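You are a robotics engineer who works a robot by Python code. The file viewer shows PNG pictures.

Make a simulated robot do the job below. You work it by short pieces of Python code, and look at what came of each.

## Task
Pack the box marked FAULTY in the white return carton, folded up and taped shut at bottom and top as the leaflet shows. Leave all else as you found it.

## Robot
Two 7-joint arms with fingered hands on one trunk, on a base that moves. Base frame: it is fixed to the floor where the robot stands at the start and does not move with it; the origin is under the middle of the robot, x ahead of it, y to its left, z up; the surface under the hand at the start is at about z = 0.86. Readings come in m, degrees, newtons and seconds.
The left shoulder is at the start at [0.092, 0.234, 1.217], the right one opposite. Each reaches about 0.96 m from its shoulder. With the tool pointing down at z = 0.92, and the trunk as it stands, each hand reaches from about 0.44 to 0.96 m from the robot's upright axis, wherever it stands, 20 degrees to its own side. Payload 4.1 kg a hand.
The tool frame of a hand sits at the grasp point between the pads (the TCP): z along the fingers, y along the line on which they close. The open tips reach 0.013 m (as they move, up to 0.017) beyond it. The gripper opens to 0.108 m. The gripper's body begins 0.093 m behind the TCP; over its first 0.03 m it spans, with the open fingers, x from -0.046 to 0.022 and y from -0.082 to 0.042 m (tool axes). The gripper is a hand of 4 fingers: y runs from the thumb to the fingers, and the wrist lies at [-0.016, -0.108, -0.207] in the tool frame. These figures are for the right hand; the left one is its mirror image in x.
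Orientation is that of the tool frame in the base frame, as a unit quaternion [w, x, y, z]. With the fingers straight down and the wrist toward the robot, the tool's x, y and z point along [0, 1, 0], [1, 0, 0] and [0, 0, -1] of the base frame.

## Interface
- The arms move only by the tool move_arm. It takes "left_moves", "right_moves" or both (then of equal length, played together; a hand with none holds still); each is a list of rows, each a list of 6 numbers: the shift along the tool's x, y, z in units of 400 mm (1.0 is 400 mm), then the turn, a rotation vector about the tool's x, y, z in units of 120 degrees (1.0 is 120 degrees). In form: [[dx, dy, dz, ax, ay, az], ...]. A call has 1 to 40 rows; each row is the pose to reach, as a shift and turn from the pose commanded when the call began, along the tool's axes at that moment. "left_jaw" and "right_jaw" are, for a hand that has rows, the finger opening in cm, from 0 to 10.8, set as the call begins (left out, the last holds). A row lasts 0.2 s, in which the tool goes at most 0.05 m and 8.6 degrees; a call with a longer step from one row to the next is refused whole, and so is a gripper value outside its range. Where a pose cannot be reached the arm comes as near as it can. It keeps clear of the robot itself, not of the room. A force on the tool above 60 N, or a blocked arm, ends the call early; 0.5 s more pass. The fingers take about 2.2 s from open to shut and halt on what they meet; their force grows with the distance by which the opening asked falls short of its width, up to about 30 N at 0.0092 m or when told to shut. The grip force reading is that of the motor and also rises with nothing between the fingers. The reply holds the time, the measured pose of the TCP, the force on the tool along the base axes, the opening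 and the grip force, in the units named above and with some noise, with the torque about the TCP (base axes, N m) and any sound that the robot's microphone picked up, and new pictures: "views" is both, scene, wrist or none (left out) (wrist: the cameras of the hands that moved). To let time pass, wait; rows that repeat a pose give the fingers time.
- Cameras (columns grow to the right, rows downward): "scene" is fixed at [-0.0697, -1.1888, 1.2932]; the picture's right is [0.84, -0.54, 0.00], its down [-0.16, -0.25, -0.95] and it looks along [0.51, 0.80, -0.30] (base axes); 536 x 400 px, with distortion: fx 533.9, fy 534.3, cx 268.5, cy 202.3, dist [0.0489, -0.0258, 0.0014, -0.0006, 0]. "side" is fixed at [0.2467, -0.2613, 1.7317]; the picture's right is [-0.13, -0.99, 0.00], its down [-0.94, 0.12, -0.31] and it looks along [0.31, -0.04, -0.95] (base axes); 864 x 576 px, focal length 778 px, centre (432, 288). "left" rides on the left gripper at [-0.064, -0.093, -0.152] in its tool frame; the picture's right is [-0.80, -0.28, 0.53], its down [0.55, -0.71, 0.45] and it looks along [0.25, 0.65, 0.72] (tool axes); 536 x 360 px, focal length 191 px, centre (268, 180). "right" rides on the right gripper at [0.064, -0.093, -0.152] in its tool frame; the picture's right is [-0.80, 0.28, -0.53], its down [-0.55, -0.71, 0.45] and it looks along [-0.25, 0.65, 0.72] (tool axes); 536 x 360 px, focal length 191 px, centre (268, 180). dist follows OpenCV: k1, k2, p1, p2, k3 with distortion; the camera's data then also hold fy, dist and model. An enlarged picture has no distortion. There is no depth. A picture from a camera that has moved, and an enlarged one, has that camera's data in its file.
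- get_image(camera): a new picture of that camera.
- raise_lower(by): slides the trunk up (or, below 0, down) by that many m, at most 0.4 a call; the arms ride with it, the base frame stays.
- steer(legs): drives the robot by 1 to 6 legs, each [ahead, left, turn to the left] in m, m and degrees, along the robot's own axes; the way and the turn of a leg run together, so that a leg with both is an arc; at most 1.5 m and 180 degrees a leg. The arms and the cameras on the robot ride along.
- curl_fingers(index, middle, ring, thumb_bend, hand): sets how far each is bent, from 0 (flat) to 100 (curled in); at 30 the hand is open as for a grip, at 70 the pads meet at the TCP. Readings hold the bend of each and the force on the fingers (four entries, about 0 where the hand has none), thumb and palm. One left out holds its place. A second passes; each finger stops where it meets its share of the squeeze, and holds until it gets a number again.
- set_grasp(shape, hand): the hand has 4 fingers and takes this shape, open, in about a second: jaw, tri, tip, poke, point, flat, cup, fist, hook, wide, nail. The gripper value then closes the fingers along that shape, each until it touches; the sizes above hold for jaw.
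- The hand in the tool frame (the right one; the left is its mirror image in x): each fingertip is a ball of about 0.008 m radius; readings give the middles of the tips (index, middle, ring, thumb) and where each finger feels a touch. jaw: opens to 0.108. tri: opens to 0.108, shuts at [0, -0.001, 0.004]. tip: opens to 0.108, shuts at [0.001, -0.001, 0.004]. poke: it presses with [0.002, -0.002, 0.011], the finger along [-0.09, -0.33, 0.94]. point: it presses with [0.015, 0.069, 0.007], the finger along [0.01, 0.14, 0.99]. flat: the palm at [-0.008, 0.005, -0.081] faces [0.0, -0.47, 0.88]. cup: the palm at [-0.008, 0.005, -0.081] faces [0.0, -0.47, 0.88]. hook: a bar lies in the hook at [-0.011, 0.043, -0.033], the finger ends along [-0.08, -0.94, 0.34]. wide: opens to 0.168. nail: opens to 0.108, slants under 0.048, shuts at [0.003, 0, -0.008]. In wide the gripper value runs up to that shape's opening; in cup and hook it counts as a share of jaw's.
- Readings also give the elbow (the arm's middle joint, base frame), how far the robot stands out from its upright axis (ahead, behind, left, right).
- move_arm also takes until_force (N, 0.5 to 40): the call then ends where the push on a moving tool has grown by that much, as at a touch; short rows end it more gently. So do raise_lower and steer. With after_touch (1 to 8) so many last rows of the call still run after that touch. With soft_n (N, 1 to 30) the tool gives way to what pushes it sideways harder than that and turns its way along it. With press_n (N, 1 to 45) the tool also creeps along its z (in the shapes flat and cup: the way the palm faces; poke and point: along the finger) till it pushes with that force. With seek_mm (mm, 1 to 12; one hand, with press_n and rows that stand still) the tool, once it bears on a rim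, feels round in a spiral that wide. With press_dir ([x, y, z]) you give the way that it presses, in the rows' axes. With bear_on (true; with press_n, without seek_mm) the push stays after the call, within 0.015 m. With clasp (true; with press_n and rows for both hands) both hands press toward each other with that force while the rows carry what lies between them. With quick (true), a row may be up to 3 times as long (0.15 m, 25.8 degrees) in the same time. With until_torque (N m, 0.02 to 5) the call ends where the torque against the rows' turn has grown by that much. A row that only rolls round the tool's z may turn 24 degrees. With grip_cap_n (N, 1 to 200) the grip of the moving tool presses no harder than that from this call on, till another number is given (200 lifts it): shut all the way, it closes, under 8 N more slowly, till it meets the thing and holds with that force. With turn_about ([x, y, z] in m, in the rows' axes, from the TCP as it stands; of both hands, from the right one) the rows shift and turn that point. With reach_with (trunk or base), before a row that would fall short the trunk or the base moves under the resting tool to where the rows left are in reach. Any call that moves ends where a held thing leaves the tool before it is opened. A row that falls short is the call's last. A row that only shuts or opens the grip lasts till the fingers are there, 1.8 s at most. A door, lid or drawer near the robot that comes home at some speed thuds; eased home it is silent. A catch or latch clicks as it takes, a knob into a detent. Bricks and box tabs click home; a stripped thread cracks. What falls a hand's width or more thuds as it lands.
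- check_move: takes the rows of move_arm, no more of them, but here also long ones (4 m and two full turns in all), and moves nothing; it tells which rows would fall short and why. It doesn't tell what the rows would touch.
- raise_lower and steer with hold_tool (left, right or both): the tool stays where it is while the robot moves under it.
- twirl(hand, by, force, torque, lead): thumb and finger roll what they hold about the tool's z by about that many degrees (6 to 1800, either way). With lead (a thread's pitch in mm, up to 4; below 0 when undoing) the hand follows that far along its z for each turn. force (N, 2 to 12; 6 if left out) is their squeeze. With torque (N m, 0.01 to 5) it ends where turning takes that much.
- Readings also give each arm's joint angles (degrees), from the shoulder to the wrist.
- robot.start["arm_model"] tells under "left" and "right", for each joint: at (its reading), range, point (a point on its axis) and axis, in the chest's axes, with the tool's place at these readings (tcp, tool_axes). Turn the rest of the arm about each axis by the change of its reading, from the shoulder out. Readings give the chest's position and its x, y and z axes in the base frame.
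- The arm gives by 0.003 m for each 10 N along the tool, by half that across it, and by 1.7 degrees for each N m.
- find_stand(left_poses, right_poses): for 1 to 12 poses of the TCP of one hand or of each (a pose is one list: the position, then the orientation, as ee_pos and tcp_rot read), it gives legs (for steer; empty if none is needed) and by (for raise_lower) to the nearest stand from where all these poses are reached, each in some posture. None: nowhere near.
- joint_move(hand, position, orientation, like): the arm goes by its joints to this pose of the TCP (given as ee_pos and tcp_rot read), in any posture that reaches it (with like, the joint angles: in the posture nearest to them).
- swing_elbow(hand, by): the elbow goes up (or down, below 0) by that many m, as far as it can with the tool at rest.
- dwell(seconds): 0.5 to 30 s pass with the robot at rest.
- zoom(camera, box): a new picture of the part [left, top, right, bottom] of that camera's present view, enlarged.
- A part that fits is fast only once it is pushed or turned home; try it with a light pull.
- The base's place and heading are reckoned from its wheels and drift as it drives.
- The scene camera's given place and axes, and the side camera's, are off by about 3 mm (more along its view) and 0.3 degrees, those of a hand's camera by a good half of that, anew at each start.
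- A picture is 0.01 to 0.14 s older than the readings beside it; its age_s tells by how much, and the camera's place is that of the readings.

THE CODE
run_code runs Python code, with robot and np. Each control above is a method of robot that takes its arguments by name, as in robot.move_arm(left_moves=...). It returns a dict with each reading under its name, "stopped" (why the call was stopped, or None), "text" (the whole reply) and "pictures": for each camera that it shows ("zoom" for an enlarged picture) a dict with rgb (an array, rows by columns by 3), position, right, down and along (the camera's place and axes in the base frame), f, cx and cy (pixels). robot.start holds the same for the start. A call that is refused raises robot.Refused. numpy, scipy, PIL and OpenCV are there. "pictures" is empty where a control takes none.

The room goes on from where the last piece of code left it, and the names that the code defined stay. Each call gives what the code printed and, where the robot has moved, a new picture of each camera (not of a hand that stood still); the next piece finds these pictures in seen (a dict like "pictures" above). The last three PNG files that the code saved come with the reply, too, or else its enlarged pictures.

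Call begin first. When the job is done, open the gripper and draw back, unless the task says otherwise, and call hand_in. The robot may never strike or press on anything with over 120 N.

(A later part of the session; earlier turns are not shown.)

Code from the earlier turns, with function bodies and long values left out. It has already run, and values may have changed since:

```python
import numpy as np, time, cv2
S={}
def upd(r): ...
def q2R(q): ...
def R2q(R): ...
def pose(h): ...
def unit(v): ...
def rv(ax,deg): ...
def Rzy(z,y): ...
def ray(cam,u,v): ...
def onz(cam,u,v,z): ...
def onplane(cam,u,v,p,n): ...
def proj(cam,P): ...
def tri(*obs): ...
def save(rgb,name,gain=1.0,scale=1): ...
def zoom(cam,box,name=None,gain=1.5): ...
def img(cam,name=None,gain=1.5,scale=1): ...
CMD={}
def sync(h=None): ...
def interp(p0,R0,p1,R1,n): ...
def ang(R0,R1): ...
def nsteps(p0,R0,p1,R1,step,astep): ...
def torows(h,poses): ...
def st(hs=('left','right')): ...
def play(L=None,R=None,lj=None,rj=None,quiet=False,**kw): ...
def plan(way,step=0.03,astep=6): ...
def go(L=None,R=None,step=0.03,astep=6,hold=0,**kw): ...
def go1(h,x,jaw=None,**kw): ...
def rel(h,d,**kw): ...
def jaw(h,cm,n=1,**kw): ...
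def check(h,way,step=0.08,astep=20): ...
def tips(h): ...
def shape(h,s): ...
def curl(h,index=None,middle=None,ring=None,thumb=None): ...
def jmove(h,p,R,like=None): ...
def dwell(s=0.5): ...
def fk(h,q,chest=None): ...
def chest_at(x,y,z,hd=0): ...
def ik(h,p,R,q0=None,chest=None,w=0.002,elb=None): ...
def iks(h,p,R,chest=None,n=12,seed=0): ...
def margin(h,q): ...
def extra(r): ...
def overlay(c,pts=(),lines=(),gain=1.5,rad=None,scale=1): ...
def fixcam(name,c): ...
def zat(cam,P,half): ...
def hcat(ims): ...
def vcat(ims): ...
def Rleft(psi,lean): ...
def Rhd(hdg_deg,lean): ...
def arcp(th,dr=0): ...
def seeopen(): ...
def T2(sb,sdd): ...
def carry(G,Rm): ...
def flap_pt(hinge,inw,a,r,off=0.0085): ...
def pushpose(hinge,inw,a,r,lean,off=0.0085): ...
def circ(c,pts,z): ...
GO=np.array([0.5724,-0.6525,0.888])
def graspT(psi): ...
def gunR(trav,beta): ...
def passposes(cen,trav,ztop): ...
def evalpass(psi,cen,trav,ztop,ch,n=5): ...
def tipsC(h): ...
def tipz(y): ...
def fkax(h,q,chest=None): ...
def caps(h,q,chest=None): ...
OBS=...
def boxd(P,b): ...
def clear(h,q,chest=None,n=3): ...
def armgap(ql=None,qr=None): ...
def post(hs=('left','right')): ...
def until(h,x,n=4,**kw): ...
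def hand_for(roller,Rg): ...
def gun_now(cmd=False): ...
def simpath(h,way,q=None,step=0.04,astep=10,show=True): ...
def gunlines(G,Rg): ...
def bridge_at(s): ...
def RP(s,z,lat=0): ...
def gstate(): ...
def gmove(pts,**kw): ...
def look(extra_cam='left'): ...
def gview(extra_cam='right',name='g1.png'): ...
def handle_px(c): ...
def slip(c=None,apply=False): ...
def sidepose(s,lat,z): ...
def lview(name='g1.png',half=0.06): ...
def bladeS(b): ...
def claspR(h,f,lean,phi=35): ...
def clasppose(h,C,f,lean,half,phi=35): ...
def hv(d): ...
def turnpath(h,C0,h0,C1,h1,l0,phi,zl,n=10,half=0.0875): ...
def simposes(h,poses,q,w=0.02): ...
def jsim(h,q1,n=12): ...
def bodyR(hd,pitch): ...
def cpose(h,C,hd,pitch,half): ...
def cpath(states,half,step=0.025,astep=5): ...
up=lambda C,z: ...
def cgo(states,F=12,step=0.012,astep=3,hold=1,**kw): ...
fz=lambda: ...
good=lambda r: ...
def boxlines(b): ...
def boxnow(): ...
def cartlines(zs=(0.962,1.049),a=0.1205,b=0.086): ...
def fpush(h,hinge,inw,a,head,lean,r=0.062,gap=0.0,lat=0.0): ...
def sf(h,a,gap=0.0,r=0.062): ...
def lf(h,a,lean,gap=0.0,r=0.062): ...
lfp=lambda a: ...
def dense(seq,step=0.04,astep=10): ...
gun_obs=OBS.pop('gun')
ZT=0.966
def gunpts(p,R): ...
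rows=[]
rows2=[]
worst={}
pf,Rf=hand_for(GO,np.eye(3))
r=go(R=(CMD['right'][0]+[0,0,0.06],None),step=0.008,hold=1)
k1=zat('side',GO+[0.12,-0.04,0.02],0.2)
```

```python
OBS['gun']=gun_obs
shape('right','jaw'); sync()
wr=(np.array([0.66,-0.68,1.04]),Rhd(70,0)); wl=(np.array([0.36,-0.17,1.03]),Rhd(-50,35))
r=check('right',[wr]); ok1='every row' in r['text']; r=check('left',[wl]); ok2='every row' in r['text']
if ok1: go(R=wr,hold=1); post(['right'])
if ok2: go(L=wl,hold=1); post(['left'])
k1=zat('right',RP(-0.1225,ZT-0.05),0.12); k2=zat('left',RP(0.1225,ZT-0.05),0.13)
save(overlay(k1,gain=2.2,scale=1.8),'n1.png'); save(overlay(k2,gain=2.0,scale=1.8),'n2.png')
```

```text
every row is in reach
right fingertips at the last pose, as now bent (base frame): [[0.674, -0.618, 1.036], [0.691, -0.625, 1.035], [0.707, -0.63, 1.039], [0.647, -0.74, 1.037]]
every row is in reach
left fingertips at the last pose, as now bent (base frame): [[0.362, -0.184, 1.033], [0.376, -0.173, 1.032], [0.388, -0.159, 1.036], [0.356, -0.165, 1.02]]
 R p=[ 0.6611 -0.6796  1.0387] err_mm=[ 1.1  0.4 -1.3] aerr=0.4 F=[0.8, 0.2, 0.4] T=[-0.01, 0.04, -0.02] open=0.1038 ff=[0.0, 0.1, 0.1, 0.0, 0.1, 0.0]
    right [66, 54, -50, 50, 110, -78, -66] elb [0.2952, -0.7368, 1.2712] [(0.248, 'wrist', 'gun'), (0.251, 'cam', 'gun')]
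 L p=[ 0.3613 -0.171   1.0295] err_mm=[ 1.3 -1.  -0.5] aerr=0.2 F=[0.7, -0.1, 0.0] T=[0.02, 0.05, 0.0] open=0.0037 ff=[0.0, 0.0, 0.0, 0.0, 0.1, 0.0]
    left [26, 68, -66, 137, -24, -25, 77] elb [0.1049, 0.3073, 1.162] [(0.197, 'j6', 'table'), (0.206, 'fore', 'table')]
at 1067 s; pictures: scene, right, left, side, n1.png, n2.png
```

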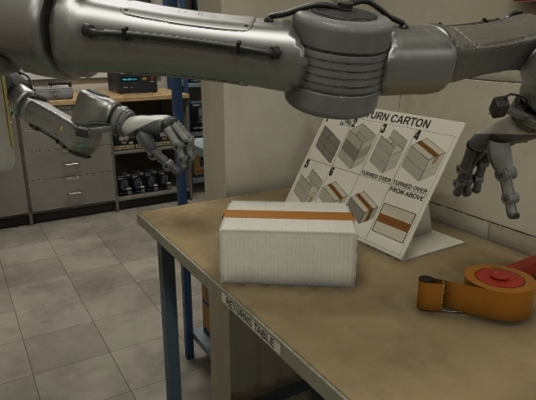

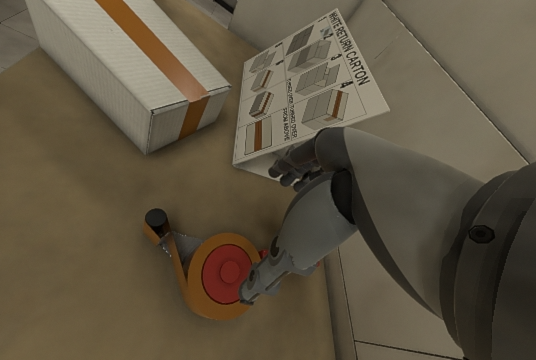

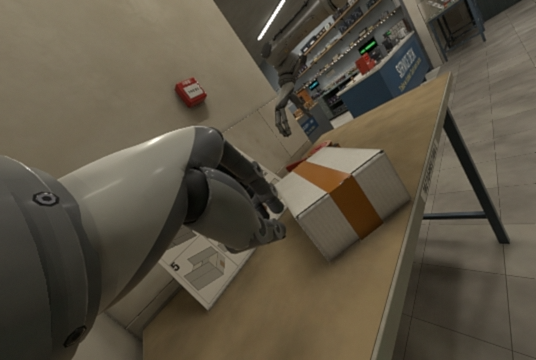

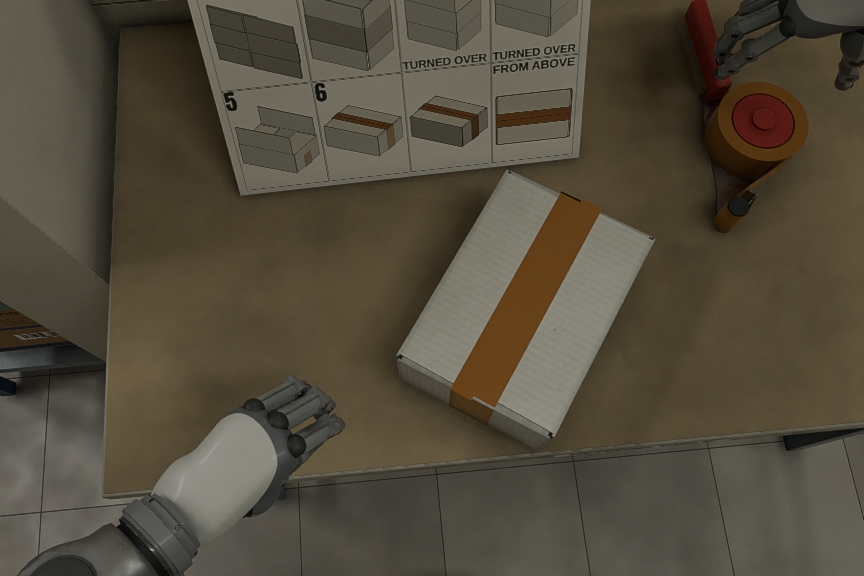

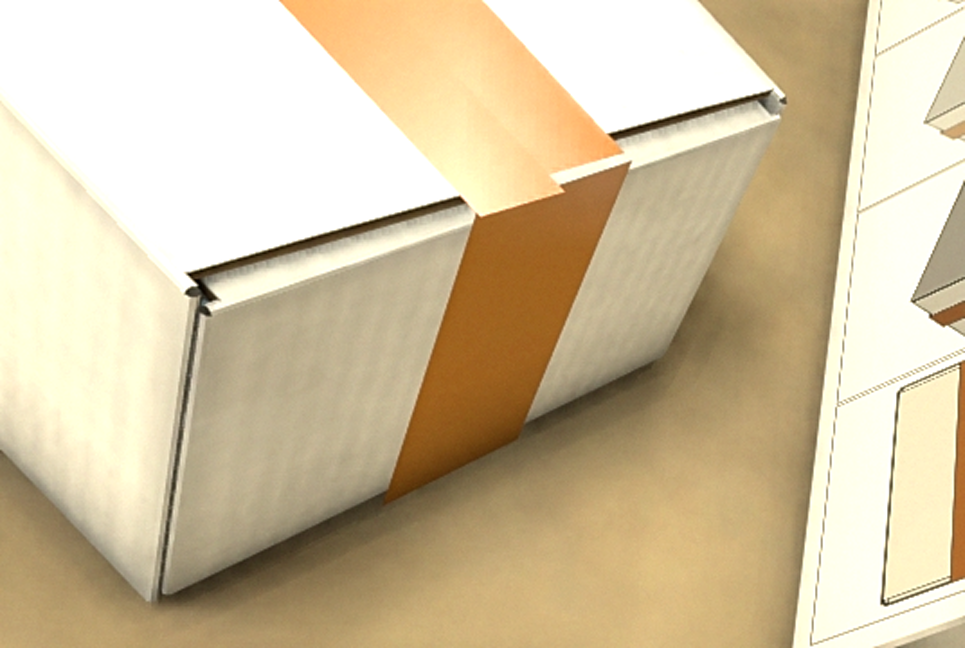

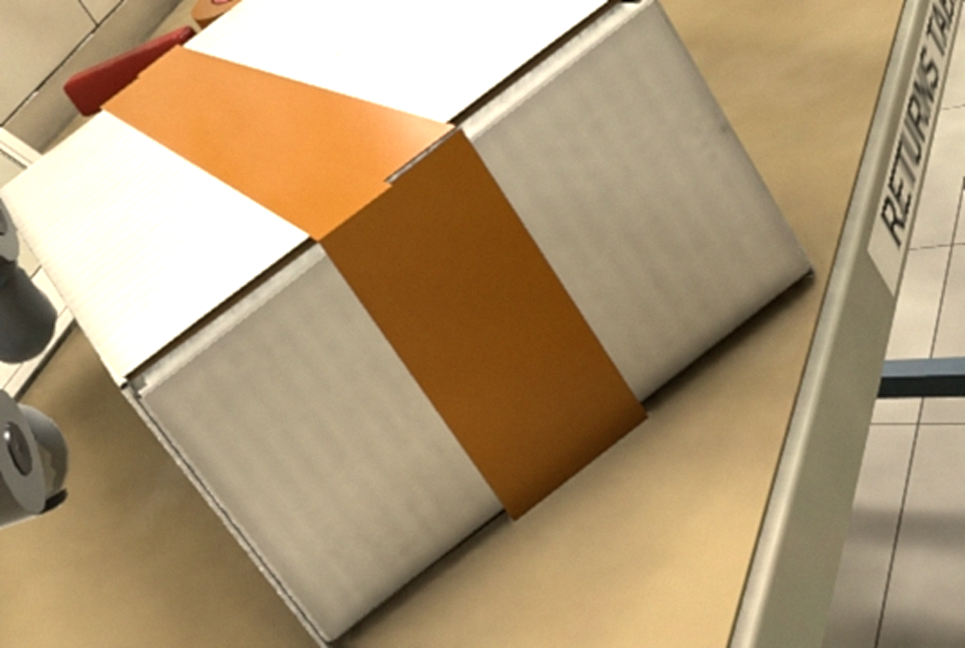

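```python
wr=(np.array([0.46,-0.78,1.15]),Rhd(10,20)); wl=(np.array([0.38,0.0,1.14]),Rhd(-20,35))
r=check('right',[wr]); ok1='every row' in r['text']; r=check('left',[wl]); ok2='every row' in r['text']
simpath('left',[wl],show=False); simpath('right',[wr],show=False)
if ok1 and ok2: go(L=wl,R=wr,lj=10.8,rj=10.8,hold=4); post()
dwell(15)
P0=robot.start['pictures']; cs=img('side'); cc=img('scene')
save(vcat([hcat([overlay(P0['side'],gain=1.5),overlay(cs,gain=1.5)])]),'n1.png')
save(hcat([overlay(P0['scene'],gain=1.5,scale=1.5),overlay(cc,gain=1.5,scale=1.5)]),'n2.png')
k=zat('scene',RP(0,ZT-0.03),0.17); save(overlay(k,gain=1.7,scale=1.8),'n3.png')
```

```text
every row is in reach
right fingertips at the last pose, as now bent (base frame): [[0.517, -0.761, 1.168], [0.52, -0.778, 1.167], [0.522, -0.795, 1.171], [0.405, -0.795, 1.127]]
every row is in reach
left fingertips at the last pose, as now bent (base frame): [[0.388, -0.012, 1.143], [0.395, 0.005, 1.142], [0.399, 0.023, 1.146], [0.373, 0.002, 1.13]]
worst (0.207, 'j6', 'table') margin 1
worst (0.257, 'wrist', 'gun') margin 26
 L p=[ 0.3798 -0.0002  1.1406] err_mm=[-0.2 -0.2  0.6] aerr=0.2 F=[0.6, -0.2, -0.3] T=[0.01, 0.04, 0.02] open=0.1044 ff=[0.0, 0.0, 0.0, 0.0, 0.0, 0.1]
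 R p=[ 0.4592 -0.7795  1.1492] err_mm=[-0.8  0.5 -0.8] aerr=0.3 F=[0.0, 0.1, 0.7] T=[0.0, 0.02, 0.0] open=0.1038 ff=[0.0, 0.1, 0.0, 0.0, 0.1, 0.1]
    left [102, 103, -145, 144, -46, -42, 130] elb [0.0453, 0.3313, 1.4216] [(0.32, 'j6', 'table'), (0.326, 'wrist', 'pillar')]
    right [56, 114, -86, 117, 6, -3, 94] elb [-0.0223, -0.8685, 1.4299] [(0.34, 'j6', 'table'), (0.351, 'fore', 'table')]
at 1086 s; pictures: scene, right, left, side, n1.png, n2.png, n3.png
```

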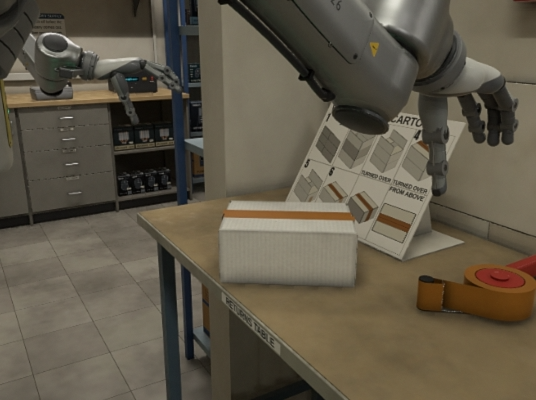

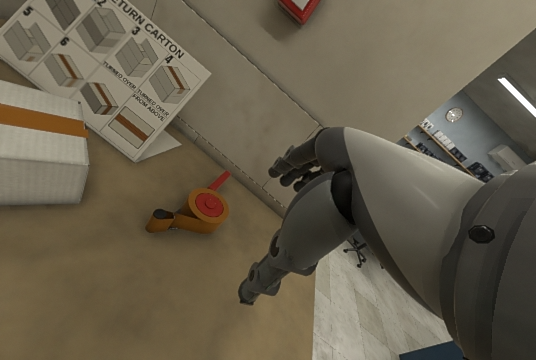

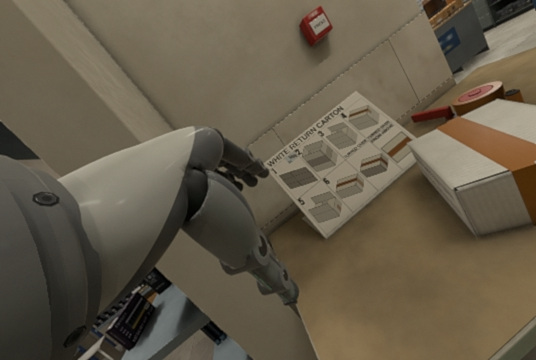

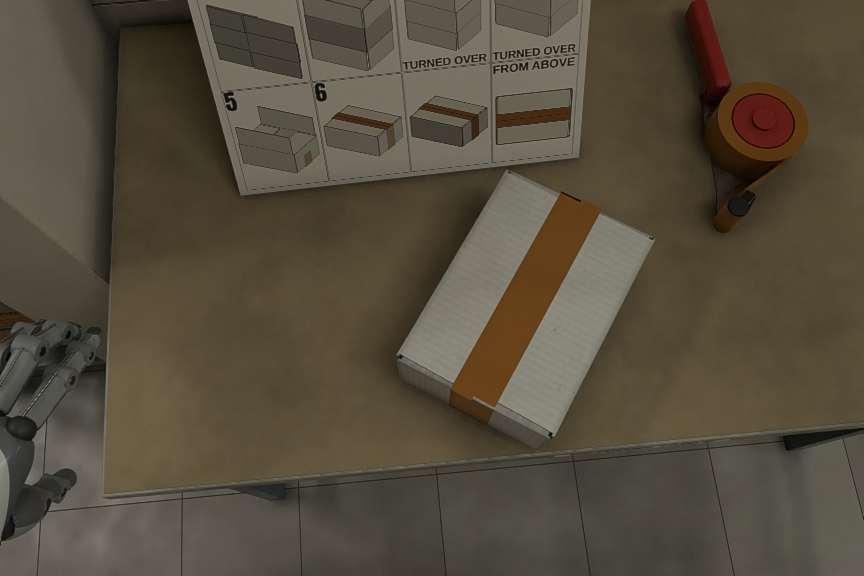

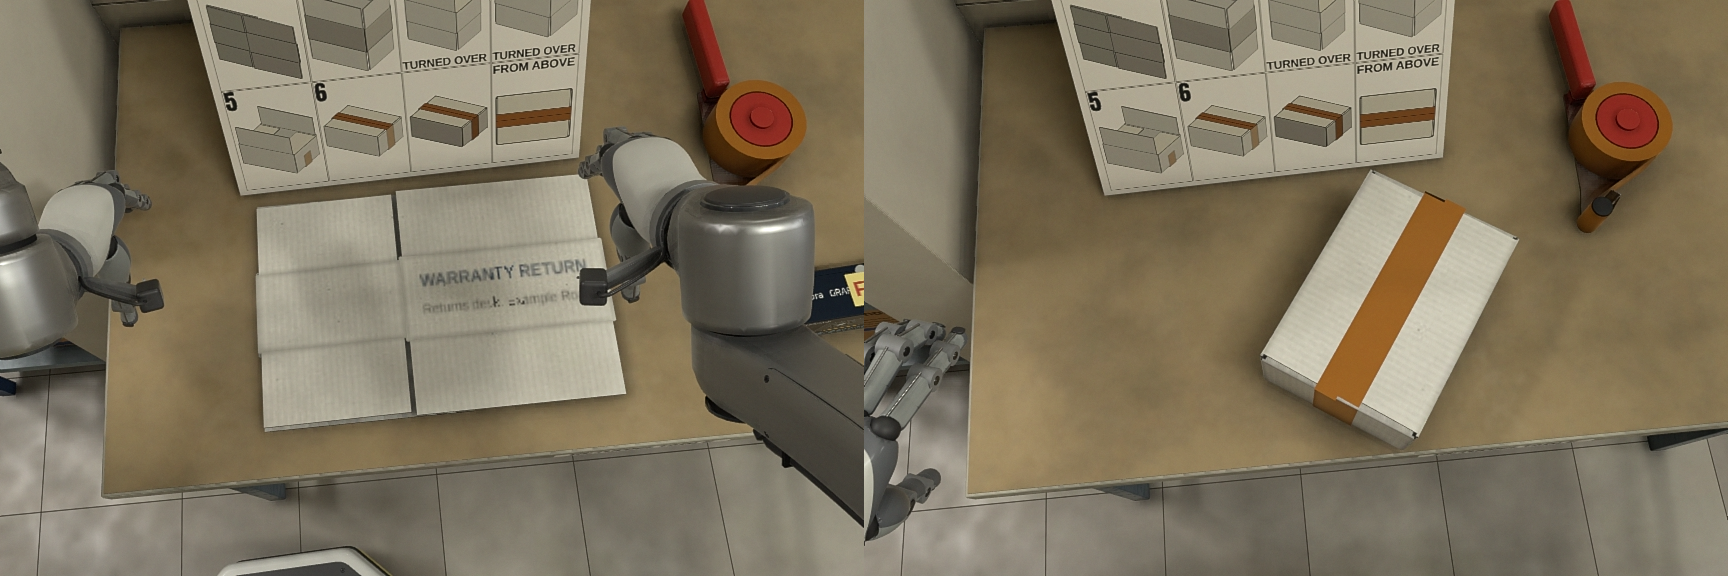

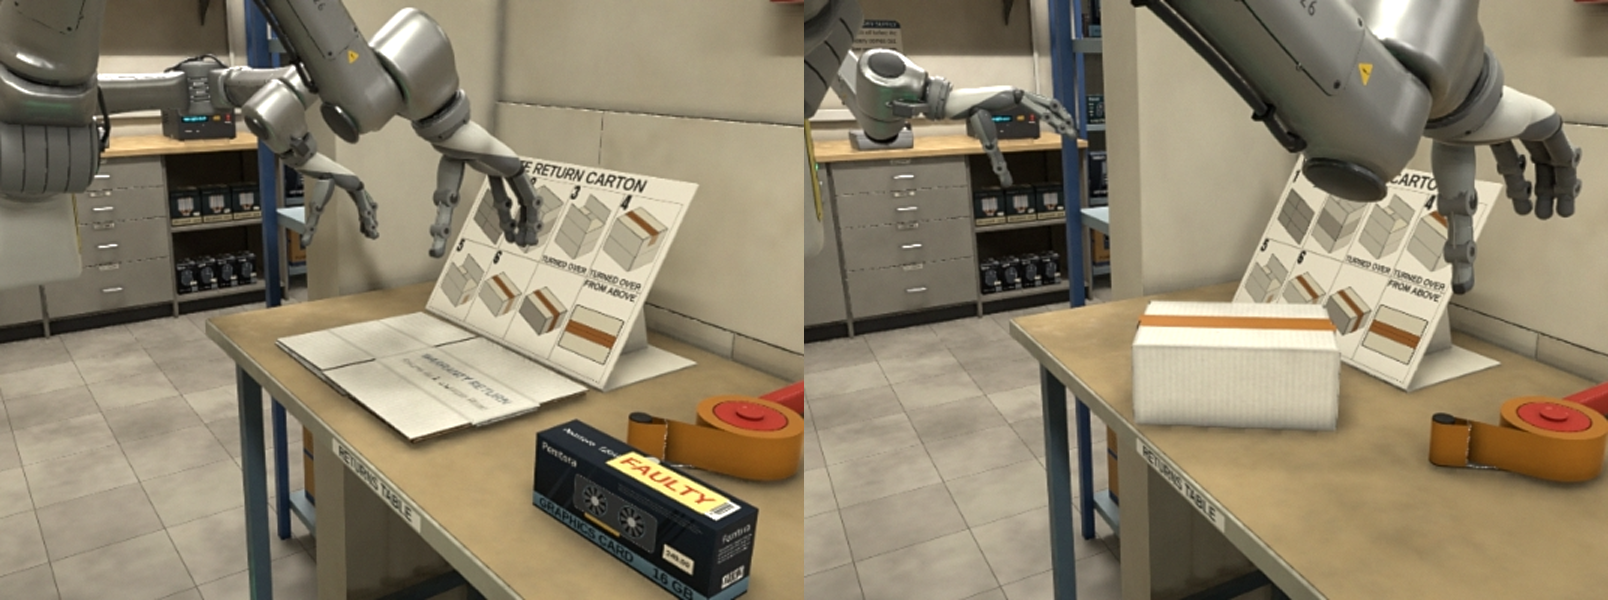

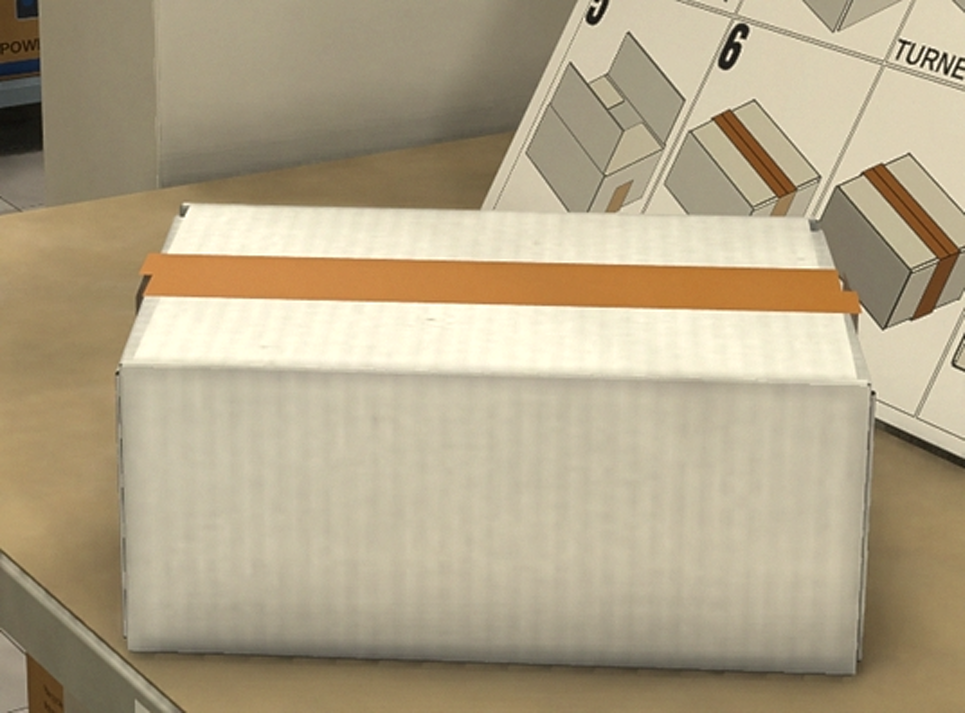

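Request:
hand_in()

```text
Handed in.
```

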